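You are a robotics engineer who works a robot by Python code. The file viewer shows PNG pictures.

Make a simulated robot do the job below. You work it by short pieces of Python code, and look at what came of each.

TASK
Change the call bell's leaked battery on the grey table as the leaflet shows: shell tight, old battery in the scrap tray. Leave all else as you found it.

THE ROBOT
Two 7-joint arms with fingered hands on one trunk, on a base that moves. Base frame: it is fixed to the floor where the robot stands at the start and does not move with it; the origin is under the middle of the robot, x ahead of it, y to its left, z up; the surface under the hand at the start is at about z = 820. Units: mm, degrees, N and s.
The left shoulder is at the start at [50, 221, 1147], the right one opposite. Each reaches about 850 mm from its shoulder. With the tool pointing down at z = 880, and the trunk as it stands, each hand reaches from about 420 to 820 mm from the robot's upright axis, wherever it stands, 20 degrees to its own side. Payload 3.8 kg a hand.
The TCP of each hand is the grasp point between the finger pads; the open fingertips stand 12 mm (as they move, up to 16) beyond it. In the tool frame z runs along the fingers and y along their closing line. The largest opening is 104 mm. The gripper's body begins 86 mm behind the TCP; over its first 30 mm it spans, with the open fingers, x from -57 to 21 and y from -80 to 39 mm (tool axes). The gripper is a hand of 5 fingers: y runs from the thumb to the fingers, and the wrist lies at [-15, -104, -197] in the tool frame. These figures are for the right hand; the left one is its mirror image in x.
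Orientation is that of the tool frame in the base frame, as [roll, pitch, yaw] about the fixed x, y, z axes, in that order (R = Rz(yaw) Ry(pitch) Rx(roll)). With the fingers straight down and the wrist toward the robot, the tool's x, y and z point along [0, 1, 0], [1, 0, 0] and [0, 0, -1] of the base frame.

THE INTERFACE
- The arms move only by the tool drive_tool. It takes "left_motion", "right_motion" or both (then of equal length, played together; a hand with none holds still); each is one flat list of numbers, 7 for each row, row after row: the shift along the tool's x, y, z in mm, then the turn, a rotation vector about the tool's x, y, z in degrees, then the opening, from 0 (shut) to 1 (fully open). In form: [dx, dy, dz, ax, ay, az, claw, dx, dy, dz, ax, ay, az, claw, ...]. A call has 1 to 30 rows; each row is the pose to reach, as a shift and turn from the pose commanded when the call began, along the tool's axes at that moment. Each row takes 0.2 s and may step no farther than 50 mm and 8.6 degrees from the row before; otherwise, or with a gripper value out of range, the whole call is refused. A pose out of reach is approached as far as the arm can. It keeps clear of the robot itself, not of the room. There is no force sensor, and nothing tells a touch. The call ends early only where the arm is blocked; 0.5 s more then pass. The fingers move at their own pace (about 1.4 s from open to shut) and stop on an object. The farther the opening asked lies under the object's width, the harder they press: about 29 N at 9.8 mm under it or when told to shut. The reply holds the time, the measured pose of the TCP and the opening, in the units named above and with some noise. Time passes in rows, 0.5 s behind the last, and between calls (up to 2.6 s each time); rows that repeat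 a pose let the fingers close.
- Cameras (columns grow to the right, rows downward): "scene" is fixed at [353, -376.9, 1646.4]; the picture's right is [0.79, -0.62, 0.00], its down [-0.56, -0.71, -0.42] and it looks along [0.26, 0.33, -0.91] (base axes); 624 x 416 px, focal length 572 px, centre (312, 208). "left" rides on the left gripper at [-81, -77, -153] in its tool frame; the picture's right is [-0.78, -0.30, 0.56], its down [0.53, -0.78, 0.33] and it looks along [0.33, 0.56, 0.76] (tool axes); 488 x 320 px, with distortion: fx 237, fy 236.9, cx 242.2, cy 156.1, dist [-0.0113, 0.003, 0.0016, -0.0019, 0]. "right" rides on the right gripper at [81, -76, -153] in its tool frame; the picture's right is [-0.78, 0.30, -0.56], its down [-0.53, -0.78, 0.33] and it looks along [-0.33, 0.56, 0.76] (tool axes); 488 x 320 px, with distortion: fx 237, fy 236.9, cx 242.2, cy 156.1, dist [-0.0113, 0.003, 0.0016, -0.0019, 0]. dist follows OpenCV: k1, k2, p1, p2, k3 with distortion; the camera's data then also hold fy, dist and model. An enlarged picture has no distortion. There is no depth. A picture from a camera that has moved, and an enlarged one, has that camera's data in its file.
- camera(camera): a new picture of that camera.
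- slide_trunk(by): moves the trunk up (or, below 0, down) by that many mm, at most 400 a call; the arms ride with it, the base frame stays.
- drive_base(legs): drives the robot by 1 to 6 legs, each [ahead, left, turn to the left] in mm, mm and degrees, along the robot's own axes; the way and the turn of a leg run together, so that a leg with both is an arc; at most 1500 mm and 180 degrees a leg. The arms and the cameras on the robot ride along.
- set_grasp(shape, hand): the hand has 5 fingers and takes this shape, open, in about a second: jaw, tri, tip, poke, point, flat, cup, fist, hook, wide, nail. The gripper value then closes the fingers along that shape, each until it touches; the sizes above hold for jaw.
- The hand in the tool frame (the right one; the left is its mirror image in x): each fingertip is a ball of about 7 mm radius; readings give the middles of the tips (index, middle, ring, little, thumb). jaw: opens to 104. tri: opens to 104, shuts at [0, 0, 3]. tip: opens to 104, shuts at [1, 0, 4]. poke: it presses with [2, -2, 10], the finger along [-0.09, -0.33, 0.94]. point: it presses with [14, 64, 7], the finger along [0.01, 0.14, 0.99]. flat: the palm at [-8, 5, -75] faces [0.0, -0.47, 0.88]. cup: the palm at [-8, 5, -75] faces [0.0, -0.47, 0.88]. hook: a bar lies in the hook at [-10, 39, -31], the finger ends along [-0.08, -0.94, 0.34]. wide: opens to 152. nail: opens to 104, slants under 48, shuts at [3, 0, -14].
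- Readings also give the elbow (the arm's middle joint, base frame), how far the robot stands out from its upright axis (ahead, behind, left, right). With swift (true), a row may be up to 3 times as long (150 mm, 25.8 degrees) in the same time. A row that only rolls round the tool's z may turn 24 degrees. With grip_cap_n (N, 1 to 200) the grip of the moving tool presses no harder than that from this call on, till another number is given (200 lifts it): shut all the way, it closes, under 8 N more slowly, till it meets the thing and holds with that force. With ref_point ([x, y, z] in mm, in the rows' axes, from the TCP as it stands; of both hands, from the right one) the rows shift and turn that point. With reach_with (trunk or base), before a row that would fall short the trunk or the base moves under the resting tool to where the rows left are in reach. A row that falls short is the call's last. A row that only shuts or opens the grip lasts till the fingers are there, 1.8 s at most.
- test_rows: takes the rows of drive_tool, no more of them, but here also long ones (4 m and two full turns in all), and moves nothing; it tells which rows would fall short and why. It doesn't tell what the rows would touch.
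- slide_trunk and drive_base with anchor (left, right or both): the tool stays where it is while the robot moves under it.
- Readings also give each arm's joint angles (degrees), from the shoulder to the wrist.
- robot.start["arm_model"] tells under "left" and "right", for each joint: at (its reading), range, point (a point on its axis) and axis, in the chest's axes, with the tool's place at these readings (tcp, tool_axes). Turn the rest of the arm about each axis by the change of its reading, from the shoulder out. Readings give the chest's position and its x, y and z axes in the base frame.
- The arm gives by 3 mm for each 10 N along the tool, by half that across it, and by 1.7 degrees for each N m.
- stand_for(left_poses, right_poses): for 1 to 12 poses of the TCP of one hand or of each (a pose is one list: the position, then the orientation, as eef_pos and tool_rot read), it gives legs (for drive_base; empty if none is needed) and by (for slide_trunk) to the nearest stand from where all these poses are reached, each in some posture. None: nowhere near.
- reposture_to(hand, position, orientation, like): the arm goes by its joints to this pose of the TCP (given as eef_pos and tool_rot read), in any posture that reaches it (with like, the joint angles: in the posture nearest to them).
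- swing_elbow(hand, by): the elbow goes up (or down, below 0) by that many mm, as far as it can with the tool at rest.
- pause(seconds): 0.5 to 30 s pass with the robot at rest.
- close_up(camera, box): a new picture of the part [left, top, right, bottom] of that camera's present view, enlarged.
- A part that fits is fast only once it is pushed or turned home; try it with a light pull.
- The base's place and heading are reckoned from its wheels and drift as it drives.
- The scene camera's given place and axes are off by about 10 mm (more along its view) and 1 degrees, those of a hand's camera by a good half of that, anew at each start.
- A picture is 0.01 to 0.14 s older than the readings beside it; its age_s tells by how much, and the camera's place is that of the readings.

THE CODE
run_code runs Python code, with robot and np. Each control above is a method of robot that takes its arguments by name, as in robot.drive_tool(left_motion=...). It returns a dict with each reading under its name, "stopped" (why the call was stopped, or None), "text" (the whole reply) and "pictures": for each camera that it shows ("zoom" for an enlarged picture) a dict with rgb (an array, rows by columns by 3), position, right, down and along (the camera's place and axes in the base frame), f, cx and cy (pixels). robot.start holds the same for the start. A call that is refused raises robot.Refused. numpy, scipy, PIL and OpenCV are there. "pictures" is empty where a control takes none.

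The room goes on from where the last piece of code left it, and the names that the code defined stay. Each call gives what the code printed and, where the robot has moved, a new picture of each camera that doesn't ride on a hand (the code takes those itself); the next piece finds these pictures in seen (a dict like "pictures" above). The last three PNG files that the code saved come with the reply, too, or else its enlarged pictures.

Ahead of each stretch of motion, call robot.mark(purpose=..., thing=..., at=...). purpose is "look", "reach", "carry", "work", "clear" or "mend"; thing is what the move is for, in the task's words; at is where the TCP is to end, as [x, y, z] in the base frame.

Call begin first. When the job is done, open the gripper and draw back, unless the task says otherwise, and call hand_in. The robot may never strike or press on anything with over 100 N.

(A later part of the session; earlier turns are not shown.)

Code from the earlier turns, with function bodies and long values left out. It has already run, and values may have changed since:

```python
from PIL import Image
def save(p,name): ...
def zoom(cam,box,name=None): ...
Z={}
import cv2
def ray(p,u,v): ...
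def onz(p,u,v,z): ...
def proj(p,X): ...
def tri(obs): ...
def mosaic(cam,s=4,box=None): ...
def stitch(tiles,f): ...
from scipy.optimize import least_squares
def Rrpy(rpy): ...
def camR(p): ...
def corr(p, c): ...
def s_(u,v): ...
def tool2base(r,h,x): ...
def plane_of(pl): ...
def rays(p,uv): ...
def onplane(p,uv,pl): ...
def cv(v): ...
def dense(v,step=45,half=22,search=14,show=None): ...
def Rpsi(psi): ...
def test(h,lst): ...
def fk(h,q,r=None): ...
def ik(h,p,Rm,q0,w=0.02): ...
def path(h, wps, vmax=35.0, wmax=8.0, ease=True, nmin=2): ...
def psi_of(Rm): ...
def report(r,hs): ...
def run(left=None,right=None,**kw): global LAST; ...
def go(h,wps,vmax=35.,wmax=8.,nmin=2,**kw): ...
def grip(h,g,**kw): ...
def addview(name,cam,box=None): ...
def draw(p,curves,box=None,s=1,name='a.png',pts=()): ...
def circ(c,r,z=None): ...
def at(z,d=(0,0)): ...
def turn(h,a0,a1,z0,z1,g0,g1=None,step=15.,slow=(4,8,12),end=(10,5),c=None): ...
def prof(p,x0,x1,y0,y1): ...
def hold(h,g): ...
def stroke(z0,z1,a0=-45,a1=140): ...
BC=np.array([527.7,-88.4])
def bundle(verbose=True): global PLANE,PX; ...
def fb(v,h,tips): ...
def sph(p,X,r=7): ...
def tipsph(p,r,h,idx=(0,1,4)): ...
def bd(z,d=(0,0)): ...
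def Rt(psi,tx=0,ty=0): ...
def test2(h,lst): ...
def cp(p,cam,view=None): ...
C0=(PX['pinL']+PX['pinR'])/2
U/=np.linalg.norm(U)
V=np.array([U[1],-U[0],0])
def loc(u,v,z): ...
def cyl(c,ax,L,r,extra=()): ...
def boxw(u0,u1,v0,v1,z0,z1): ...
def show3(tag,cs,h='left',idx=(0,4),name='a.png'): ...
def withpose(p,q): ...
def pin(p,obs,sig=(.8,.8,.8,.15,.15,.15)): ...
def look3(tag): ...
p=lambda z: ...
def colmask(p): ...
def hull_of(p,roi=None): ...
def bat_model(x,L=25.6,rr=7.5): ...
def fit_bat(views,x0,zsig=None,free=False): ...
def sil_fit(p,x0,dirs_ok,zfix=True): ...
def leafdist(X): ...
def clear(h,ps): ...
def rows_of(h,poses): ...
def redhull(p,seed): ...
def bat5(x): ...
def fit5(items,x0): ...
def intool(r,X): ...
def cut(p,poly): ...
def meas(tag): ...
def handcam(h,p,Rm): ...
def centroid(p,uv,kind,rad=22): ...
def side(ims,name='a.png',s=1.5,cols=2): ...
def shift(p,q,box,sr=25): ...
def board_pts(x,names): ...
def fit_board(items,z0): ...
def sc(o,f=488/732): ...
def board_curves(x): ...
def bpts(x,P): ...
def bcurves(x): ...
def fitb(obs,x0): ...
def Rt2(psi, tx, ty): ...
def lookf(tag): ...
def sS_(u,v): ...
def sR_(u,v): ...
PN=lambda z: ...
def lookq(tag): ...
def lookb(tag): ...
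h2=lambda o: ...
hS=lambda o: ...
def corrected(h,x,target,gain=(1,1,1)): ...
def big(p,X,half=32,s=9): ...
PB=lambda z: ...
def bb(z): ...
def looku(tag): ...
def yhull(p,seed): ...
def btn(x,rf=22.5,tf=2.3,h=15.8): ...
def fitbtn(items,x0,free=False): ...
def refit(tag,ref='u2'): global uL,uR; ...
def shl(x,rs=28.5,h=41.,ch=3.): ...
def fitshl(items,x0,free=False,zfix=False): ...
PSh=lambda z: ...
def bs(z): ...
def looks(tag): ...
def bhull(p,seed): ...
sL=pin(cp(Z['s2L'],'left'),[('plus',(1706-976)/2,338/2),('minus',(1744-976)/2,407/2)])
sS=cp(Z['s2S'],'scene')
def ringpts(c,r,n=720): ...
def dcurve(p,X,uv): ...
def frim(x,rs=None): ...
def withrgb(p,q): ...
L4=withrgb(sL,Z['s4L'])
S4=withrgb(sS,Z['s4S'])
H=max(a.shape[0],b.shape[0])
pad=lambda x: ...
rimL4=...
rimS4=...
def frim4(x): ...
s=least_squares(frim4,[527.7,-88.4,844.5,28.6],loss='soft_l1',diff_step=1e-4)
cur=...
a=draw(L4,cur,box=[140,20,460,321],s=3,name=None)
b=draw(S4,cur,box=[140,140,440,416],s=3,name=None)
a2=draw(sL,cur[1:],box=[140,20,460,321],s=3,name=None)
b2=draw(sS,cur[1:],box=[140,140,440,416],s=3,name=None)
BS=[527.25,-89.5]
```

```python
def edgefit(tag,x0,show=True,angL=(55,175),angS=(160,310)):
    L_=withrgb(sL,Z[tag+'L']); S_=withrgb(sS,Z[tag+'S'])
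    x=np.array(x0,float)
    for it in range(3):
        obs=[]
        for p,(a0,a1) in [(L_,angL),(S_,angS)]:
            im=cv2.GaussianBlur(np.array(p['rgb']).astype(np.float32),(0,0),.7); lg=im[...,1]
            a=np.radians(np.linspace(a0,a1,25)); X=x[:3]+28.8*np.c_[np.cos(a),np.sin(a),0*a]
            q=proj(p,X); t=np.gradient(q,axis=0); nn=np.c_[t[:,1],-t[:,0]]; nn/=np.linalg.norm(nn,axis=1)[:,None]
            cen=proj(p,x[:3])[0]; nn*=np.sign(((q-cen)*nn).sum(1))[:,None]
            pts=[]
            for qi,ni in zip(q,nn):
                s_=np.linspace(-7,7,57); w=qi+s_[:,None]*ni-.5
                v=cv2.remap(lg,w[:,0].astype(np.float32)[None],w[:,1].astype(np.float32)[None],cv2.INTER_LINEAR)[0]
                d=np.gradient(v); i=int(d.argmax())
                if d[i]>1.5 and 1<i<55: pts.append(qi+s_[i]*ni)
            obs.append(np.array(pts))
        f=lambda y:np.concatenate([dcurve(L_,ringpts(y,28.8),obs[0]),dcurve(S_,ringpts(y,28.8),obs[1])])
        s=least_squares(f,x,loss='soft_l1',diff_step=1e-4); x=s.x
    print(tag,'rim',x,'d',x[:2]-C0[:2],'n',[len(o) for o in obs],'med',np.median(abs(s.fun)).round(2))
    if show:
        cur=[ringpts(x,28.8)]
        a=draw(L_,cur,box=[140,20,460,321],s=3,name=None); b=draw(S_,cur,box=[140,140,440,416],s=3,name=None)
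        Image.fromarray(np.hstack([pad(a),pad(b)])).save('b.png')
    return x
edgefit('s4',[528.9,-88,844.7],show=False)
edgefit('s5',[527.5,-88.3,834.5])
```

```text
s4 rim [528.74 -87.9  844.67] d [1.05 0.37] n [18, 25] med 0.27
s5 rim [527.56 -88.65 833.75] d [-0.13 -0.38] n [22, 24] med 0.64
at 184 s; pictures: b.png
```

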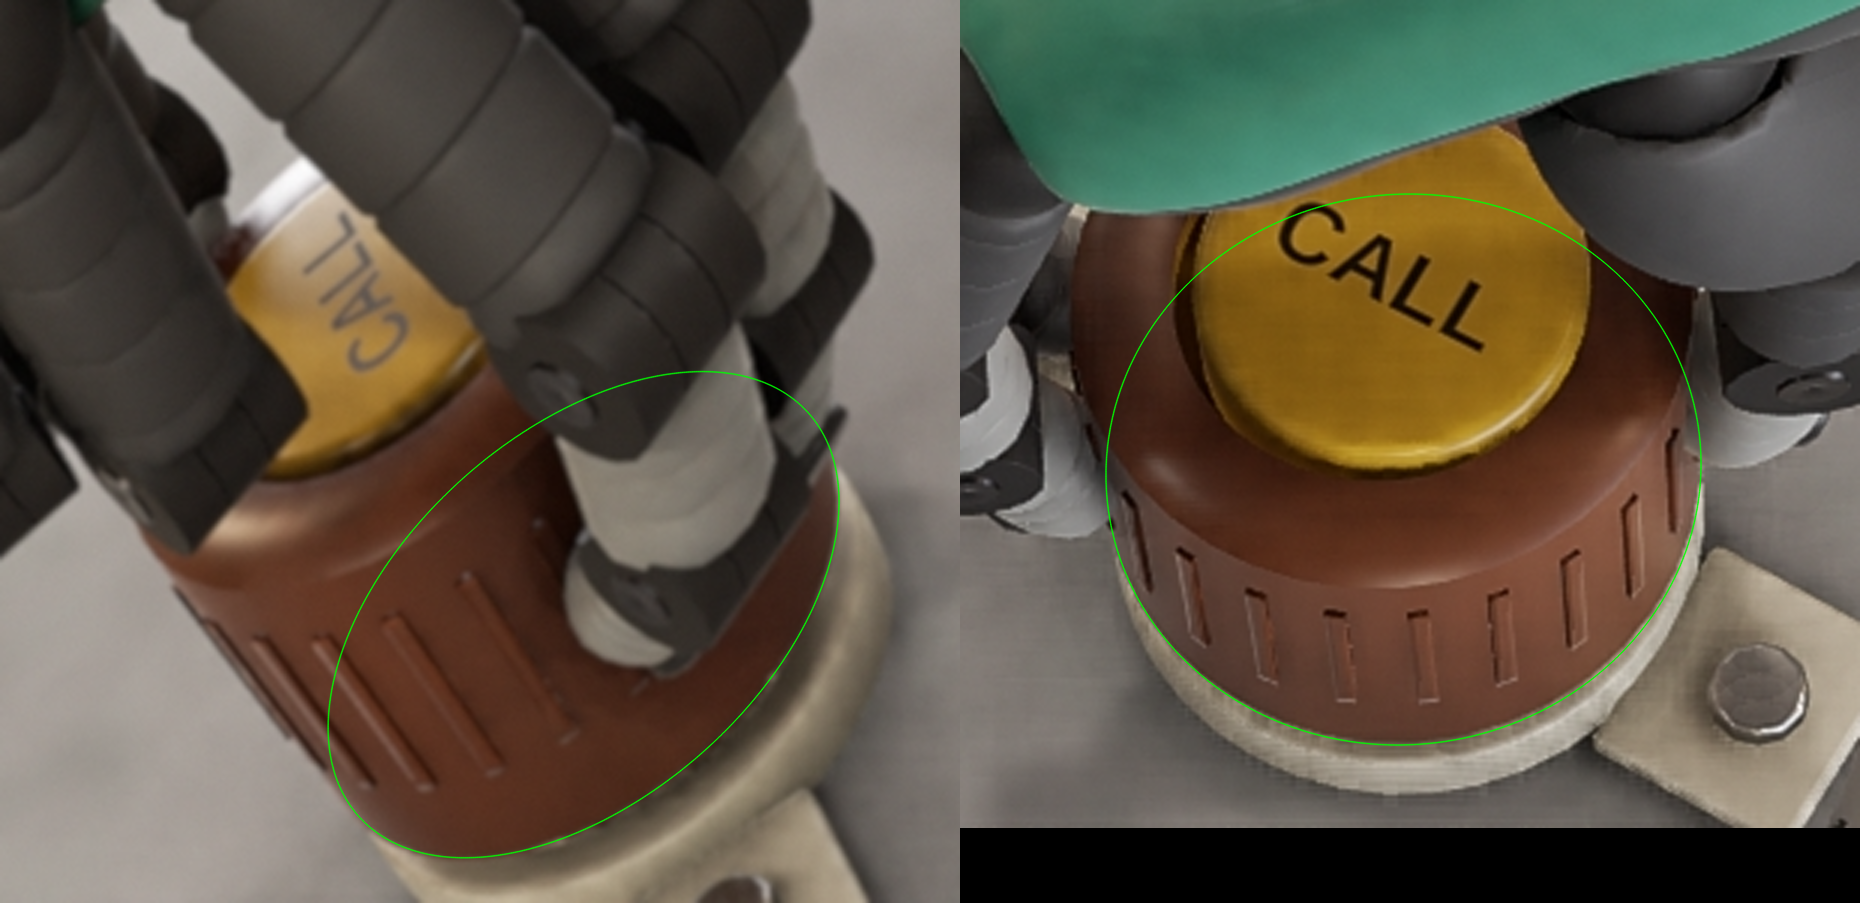

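```python
def turnc(a0,a1,z0,z1,g,off,**kw):
    out=[]
    rows=turn('right',a0,a1,z0,z1,g,**kw)
    for p,Rm,gg in rows:
        d=Rm@Rpsi(140).T@np.array([off[0],off[1],0]); out.append((p+d,Rm,gg))
    return out
OFF=np.array(BS)-np.array(BC)
robot.mark(purpose='work',thing='shell',at=[528.1,-87.3,857])
rows=turnc(140,-45,859.5,857.3,0.25,OFF,step=17,slow=(4,9,13),end=(11,5))
run(right=[(bs(860),Rpsi(140),0.25)]+rows)
looks('s6')
print('shell shift in hand',shift(Z['s5R'],Z['s6R'],[175,110,235,235]))
edgefit('s6',[527.5,-88.3,832.5])
```

```text
right t 187.6 pos [527.9 -87.3 860.3] err [-0.34  0.04  3.  ] psi -44.9 rerr [ 0.5  -0.49  0.1 ] w 43.0 stopped None
shell shift in hand (array([2.99, 0.09], dtype=float32), 0.51)
s6 rim [528.11 -87.49 829.37] d [0.43 0.77] n [24, 24] med 0.41
at 188 s; pictures: scene, a.png, b.png
```

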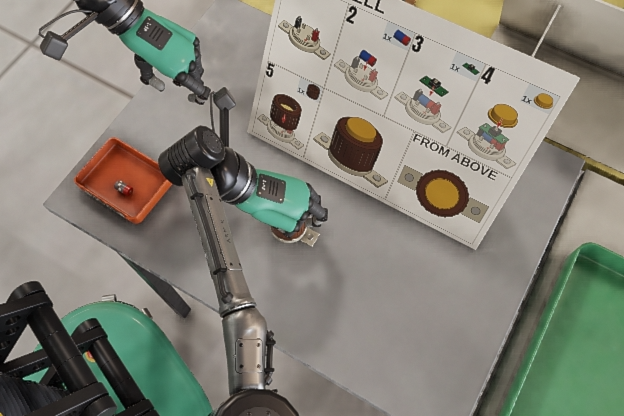

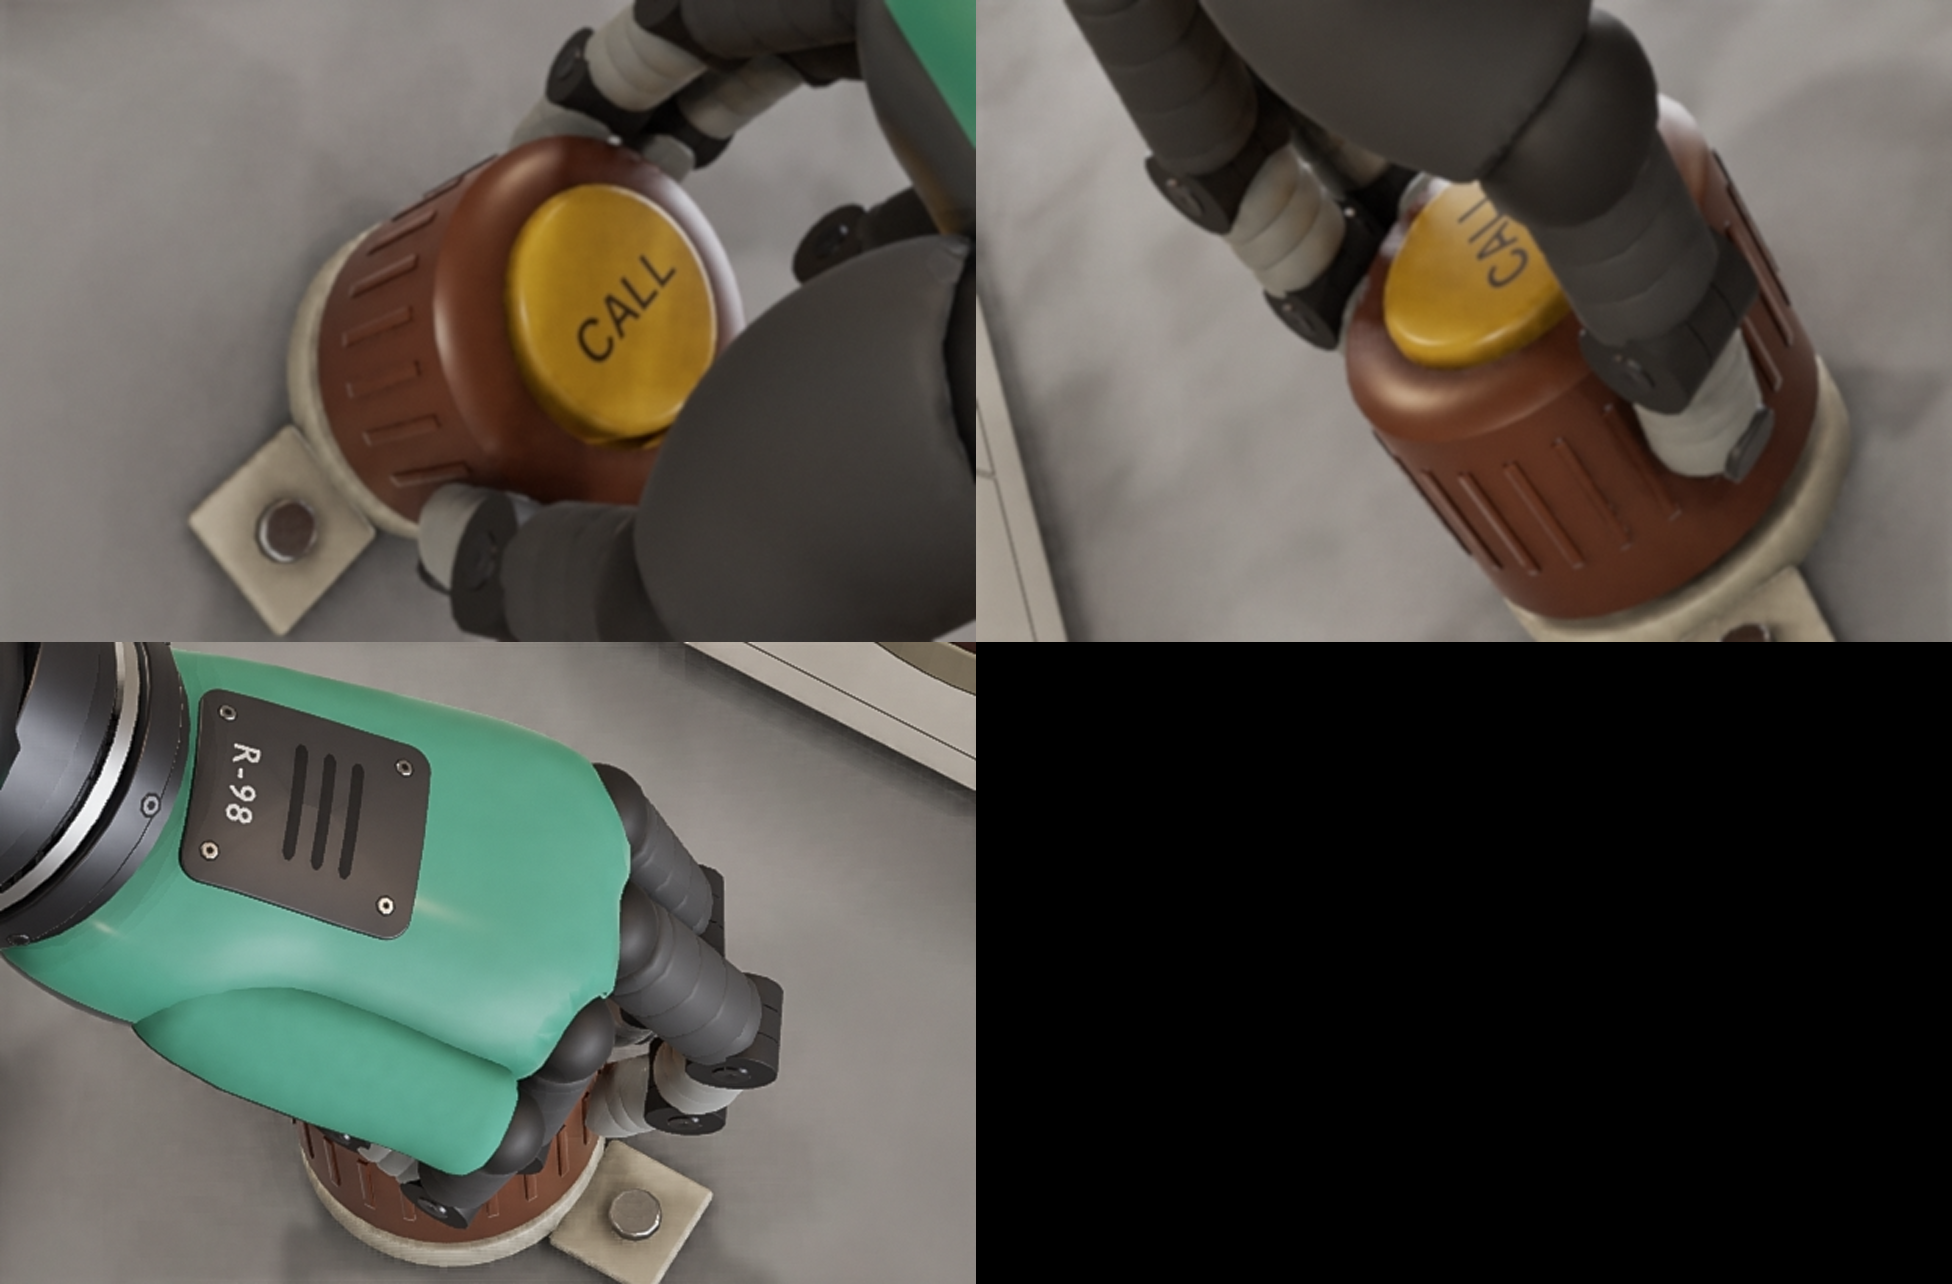

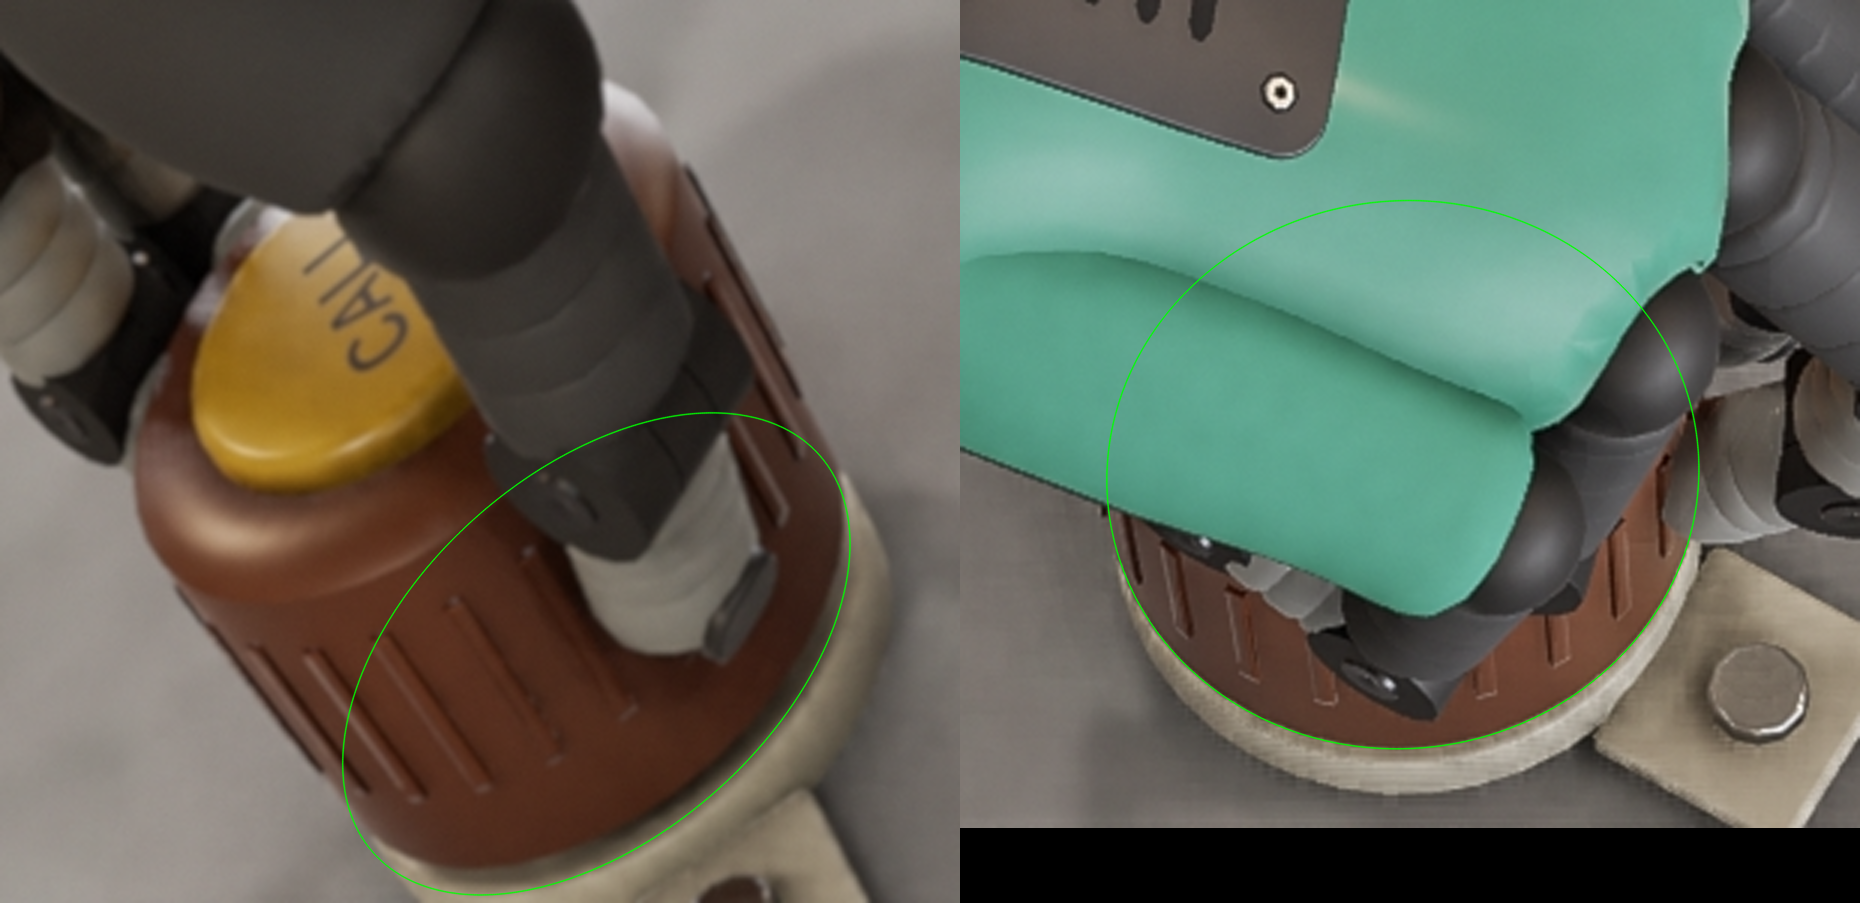

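```python
def edgefit(tag,x0,show=True,angL=(55,175),angS=(160,310),fix=False):
    L_=withrgb(sL,Z[tag+'L']); S_=withrgb(sS,Z[tag+'S'])
    x=np.array(x0,float)
    for it in range(3):
        obs=[]
        for p,(a0,a1) in [(L_,angL),(S_,angS)]:
            im=cv2.GaussianBlur(np.array(p['rgb']).astype(np.float32),(0,0),.7); lg=(im[...,1]-0.9*im[...,0])
            a=np.radians(np.linspace(a0,a1,25)); X=x[:3]+28.8*np.c_[np.cos(a),np.sin(a),0*a]
            q=proj(p,X); t=np.gradient(q,axis=0); nn=np.c_[t[:,1],-t[:,0]]; nn/=np.linalg.norm(nn,axis=1)[:,None]
            cen=proj(p,x[:3])[0]; nn*=np.sign(((q-cen)*nn).sum(1))[:,None]
            pts=[]
            for qi,ni in zip(q,nn):
                s_=np.linspace(-9,9,73); w=qi+s_[:,None]*ni-.5
                v=cv2.remap(lg,w[:,0].astype(np.float32)[None],w[:,1].astype(np.float32)[None],cv2.INTER_LINEAR)[0]
                lo,hi=v[:12].mean(),v[-12:].mean()
                if hi-lo>12:
                    i=int(np.argmax(v>(lo+hi)/2)); pts.append(qi+s_[i]*ni)
            obs.append(np.array(pts))
        f=lambda y:np.concatenate([dcurve(L_,ringpts(y,28.8),obs[0]),dcurve(S_,ringpts(y,28.8),obs[1])])
        s=least_squares(f,x,loss='soft_l1',diff_step=1e-4); x=s.x
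    print(tag,'rim',x,'d',x[:2]-C0[:2],'n',[len(o) for o in obs],'med',np.median(abs(s.fun)).round(2))
    if show:
        cur=[ringpts(x,28.8)]
        a=draw(L_,cur,box=[140,20,460,321],s=3,name=None); b=draw(S_,cur,box=[140,140,440,416],s=3,name=None)
        Image.fromarray(np.hstack([pad(a),pad(b)])).save('b.png')
    return x
edgefit('s5',[527.5,-88.3,834.5],show=False)
edgefit('s6',[527.5,-88.3,832.5])
def sedge(p=None):
    p=p or zoom('scene',[240,185,344,254])
    v=prof(p,286,294,322,352)[:,2]; return p,v
pb,v=sedge(); print(v.round()); print(prof(Z['b2'],286,294,322,352)[:,2].round())
```

```text
s5 rim [527.56 -88.52 833.88] d [-0.12 -0.25] n [25, 25] med 0.26
s6 rim [527.55 -88.44 832.16] d [-0.13 -0.17] n [25, 24] med 0.25
[ 43.  40.  41.  41.  40.  40.  39.  40.  38.  39.  65.  80.  91.  95. 116. 140. 161. 165. 151. 156. 148. 149. 141. 141. 146. 140. 153.  91.  81.
  81.]
[ 44.  53.  52.  40.  40.  40.  39.  40.  39.  39.  38.  36.  37.  38.  30.  61. 172. 170. 154. 159. 149. 150. 142. 142. 146. 140. 153.  89.  78.
  78.]
at 188 s; pictures: b.png
```

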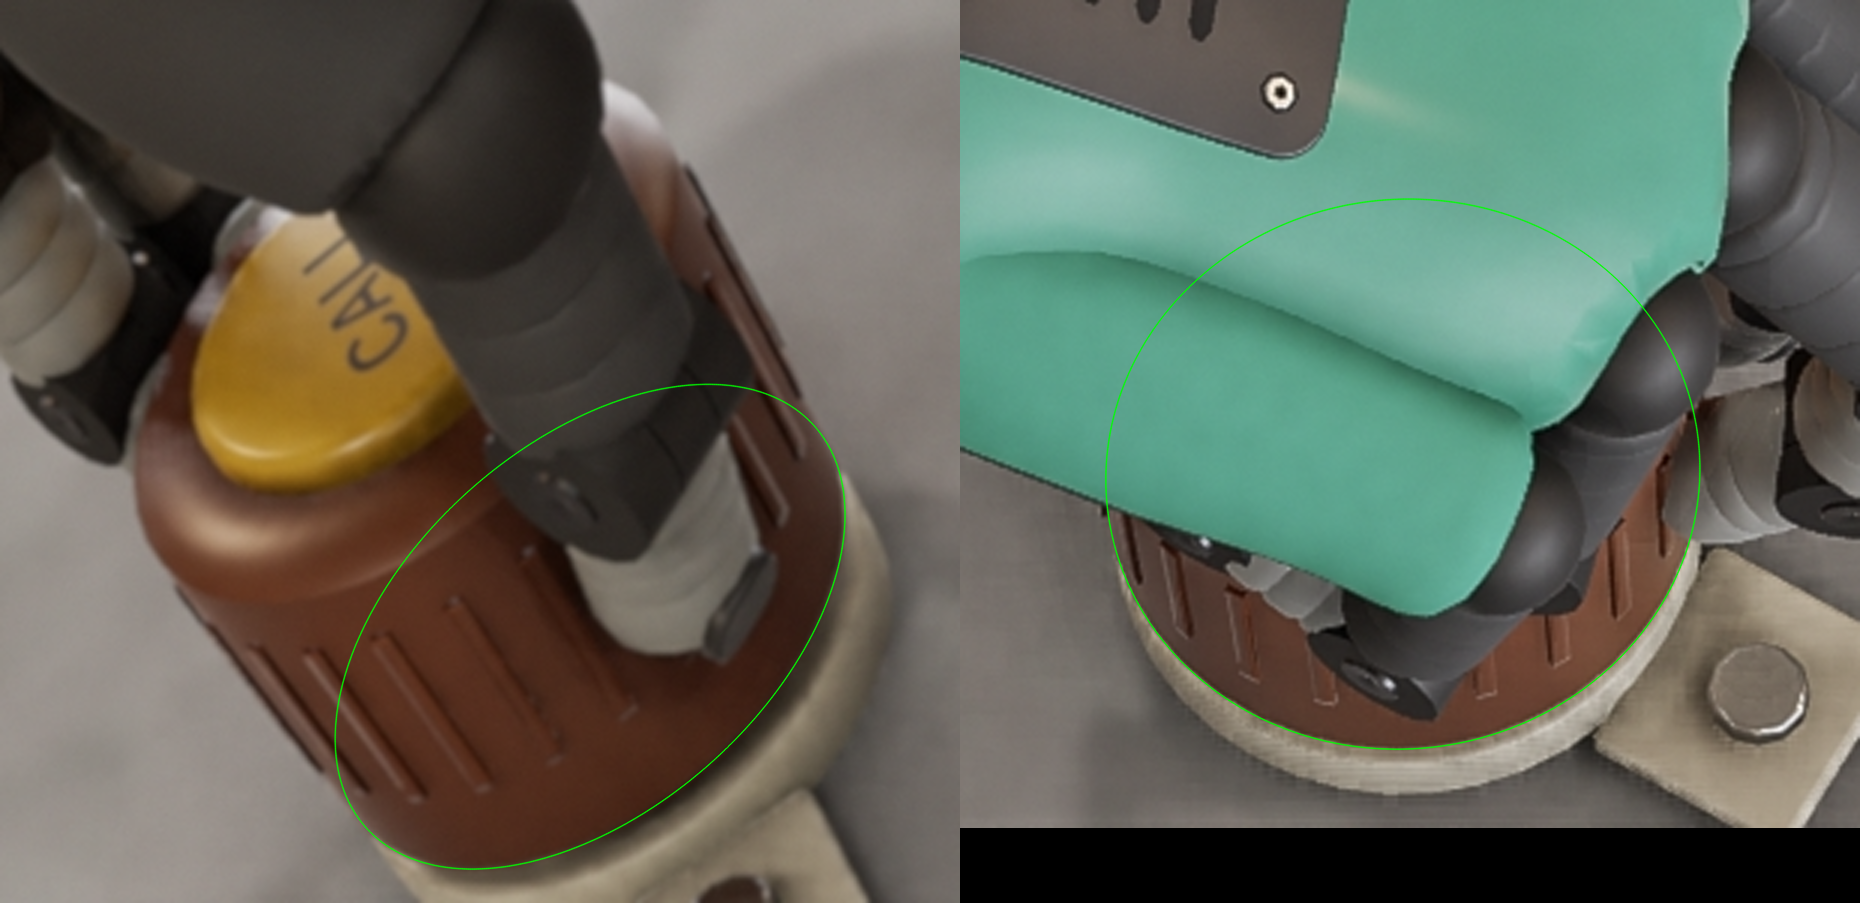

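```python
robot.mark(purpose='reach',thing='shell',at=[BC[0],BC[1],858.5])
run(right=hold('right',0.72)+turn('right',-45,140,858,858.5,0.72,step=22,slow=(8,16),end=(14,6)))
robot.mark(purpose='work',thing='shell',at=[BC[0],BC[1],856])
run(right=hold('right',0.25))
Z['t2a']=zoom('right',[130,140,330,271])
run(right=turn('right',140,-45,858,856,0.25,step=18,slow=(5,11),end=(11,5)))
looks('s7')
edgefit('s7',[527.5,-88.3,831],show=False)
pb,v=sedge(); print(v.round())
side([Z['t2a'],Z['s7R'],Z['s7L'],Z['s7S']],s=2)
```

```text
right t 191.3 pos [527.2 -87.4 860.1] err [-0.5  1.   1.6] psi 140.0 rerr [0.41 0.18 0.  ] w 76.3 stopped None
right t 193.4 pos [527.6 -87.9 859.7] err [-0.1  0.5  1.2] psi 140.3 rerr [0.06 0.08 0.3 ] w 42.8 stopped None
right t 196.4 pos [528.7 -89.  857.8] err [ 1.  -0.6  1.8] psi -44.8 rerr [ 0.28 -0.57  0.2 ] w 42.5 stopped None
s7 rim [527.63 -88.38 830.74] d [-0.05 -0.11] n [25, 22] med 0.24
[ 57.  39.  36.  38.  39.  40.  43.  41.  40.  40.  38.  42.  90. 105. 123. 133. 156. 163. 148. 154. 147. 147. 140. 139. 145. 138. 152.  92.  84.
  82.]
at 196 s; pictures: scene, a.png
```

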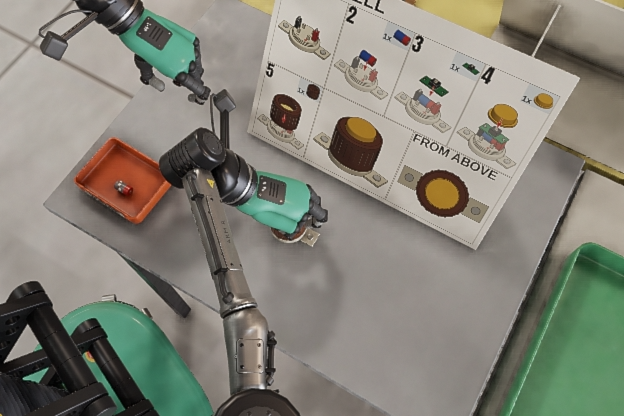

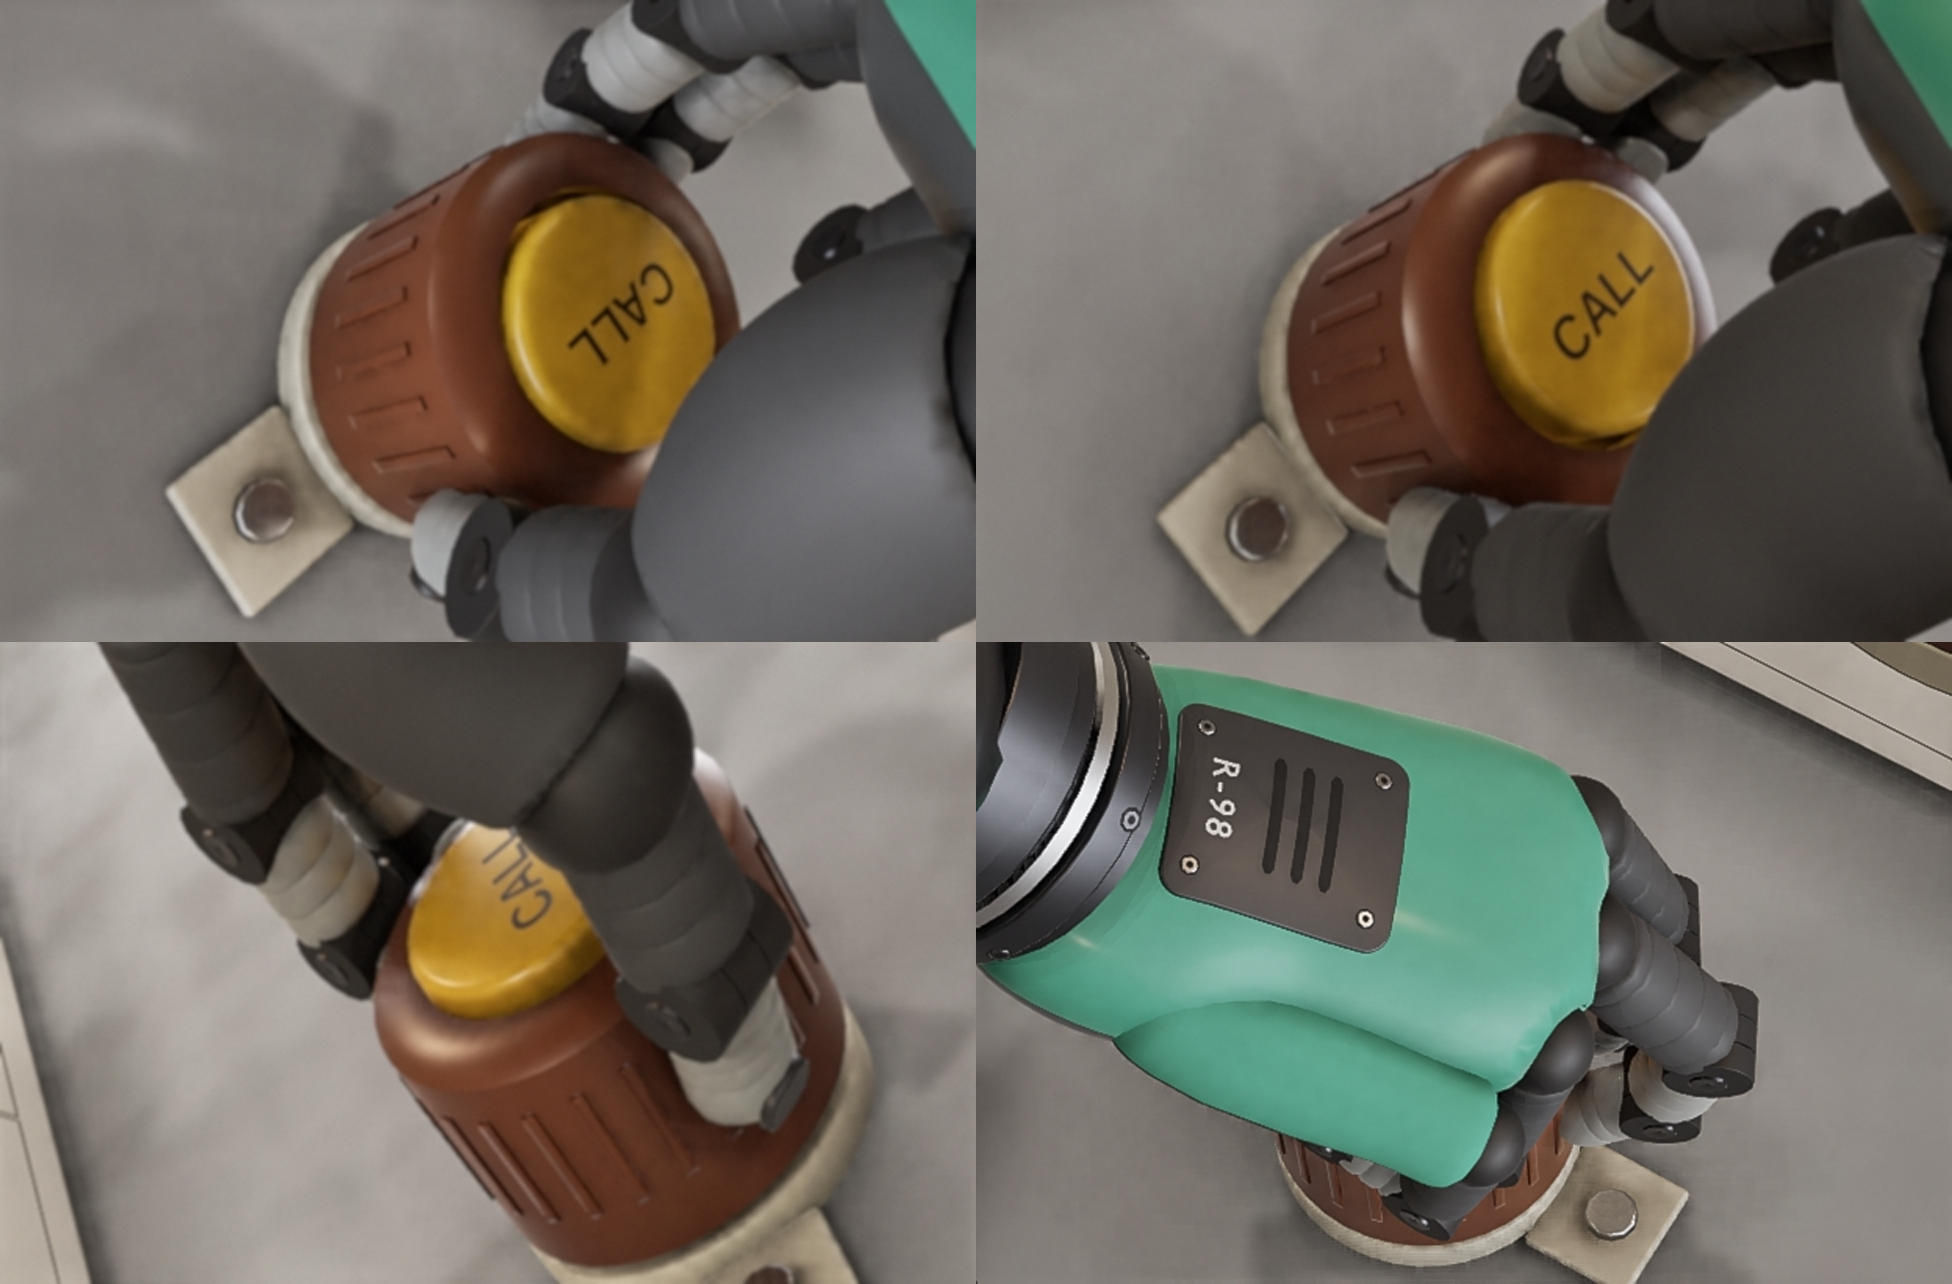

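```python
robot.mark(purpose='reach',thing='shell',at=[BC[0],BC[1],857])
run(right=hold('right',0.72)+turn('right',-45,140,856.3,857,0.72,step=22,slow=(8,16),end=(14,6)))
robot.mark(purpose='work',thing='shell',at=[BC[0],BC[1],855])
run(right=hold('right',0.25))
Z['t3a']=zoom('right',[130,140,330,271])
run(right=turn('right',140,-45,856.8,855,0.25,step=18,slow=(5,11),end=(11,5)))
looks('s8')
edgefit('s8',[527.5,-88.3,829.5],show=False)
pb,v=sedge(); print(v.round())
side([Z['t3a'],Z['s8R'],Z['s8L'],Z['s8S']],s=2)
```

```text
right t 200.4 pos [526.5 -88.1 856.3] err [-1.2  0.3 -0.7] psi 140.3 rerr [0.06 0.08 0.3 ] w 77.0 stopped None
right t 202.2 pos [526.9 -88.2 856.5] err [-0.8  0.2 -0.5] psi 140.2 rerr [-0.08  0.06  0.2 ] w 44.0 stopped None
right t 205.2 pos [526.6 -88.7 856.3] err [-1.1 -0.3  1.3] psi -44.9 rerr [ 0.28 -0.71  0.1 ] w 42.1 stopped None
s8 rim [527.37 -88.35 829.6 ] d [-0.32 -0.09] n [25, 22] med 0.48
[ 55.  56.  59.  44.  34.  36.  38.  39.  42.  40.  39.  38.  34.  39. 105. 171. 173. 161. 147. 156. 148. 148. 141. 140. 145. 139. 152.  93.  83.
  83.]
at 205 s; pictures: scene, a.png
```

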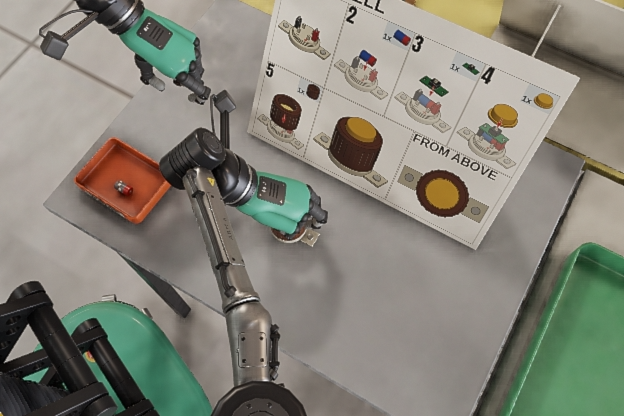

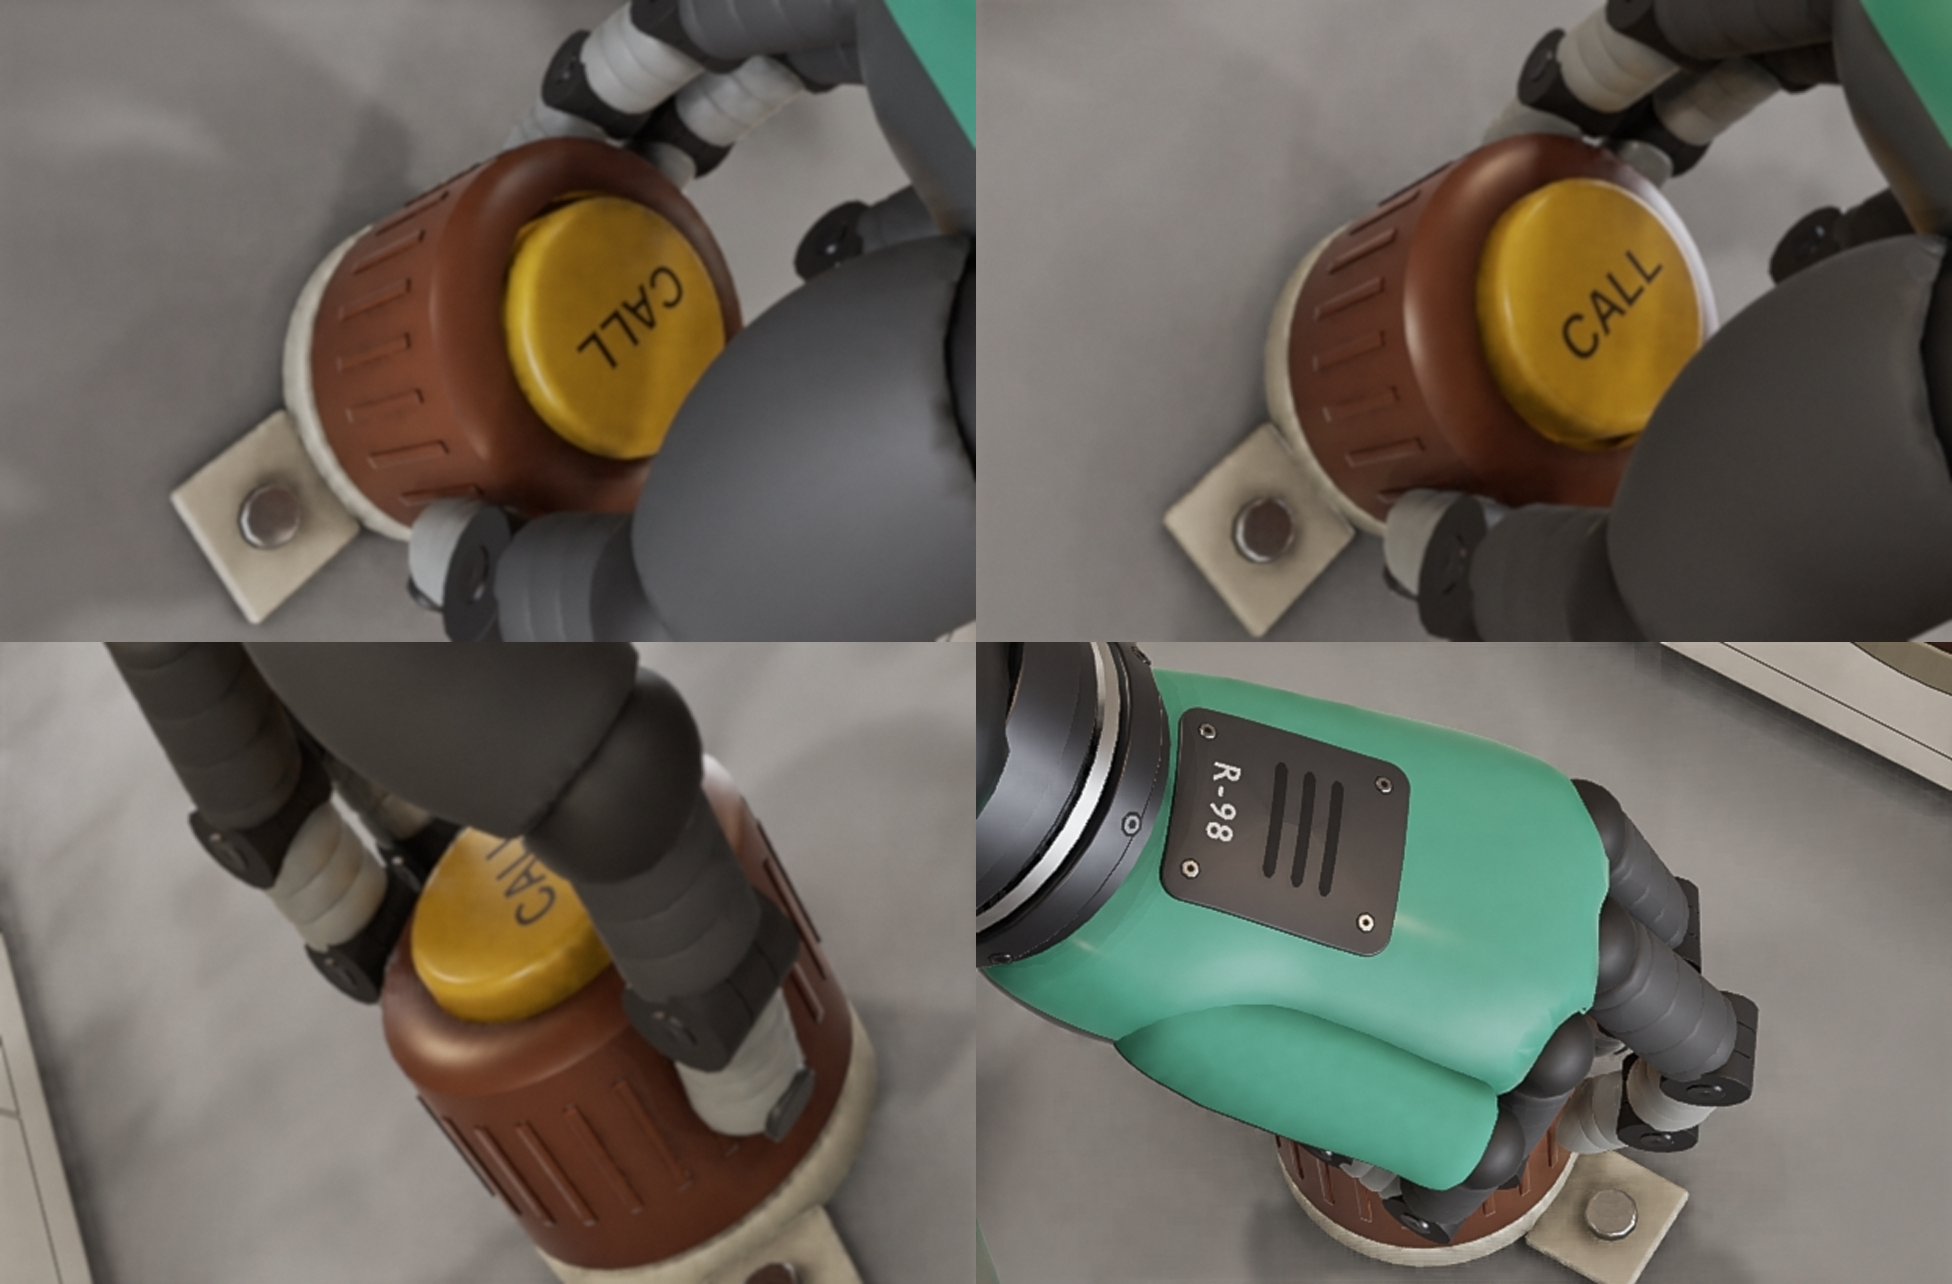

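```python
robot.mark(purpose='reach',thing='shell',at=[BC[0],BC[1],856])
run(right=hold('right',0.72)+turn('right',-45,140,855.2,856,0.72,step=22,slow=(8,16),end=(14,6)))
robot.mark(purpose='work',thing='shell',at=[BC[0],BC[1],854.6])
run(right=hold('right',0.25))
Z['t4a']=zoom('right',[130,140,330,271])
run(right=turn('right',140,0,855.8,854.6,0.25,step=16,slow=(5,11),end=(10,7,5)))
looks('s9')
edgefit('s9',[527.5,-88.3,829],show=False)
pb,v=sedge(); print(v.round())
side([Z['t4a'],Z['s9R'],Z['s9L'],Z['s9S']],s=2)
```

```text
right t 209.3 pos [525.  -89.1 856.7] err [-2.7 -0.7  0.7] psi 140.1 rerr [0.14 0.01 0.1 ] w 75.2 stopped None
right t 210.6 pos [525.5 -89.  856.3] err [-2.2 -0.6  0.3] psi 140.1 rerr [0.14 0.01 0.1 ] w 45.0 stopped None
right t 213.5 pos [527.8 -89.1 855.3] err [ 0.1 -0.7  0.7] psi 0.3 rerr [0.2 0.1 0.3] w 43.0 stopped None
s9 rim [527.3  -88.39 828.73] d [-0.38 -0.12] n [25, 20] med 0.24
[ 42.  58.  42.  40.  40.  39.  39.  39.  38.  38.  37.  37.  37.  38.  30.  68. 187. 168. 152. 158. 148. 149. 141. 139. 144. 138. 150.  90.  81.
  81.]
at 214 s; pictures: scene, a.png
```

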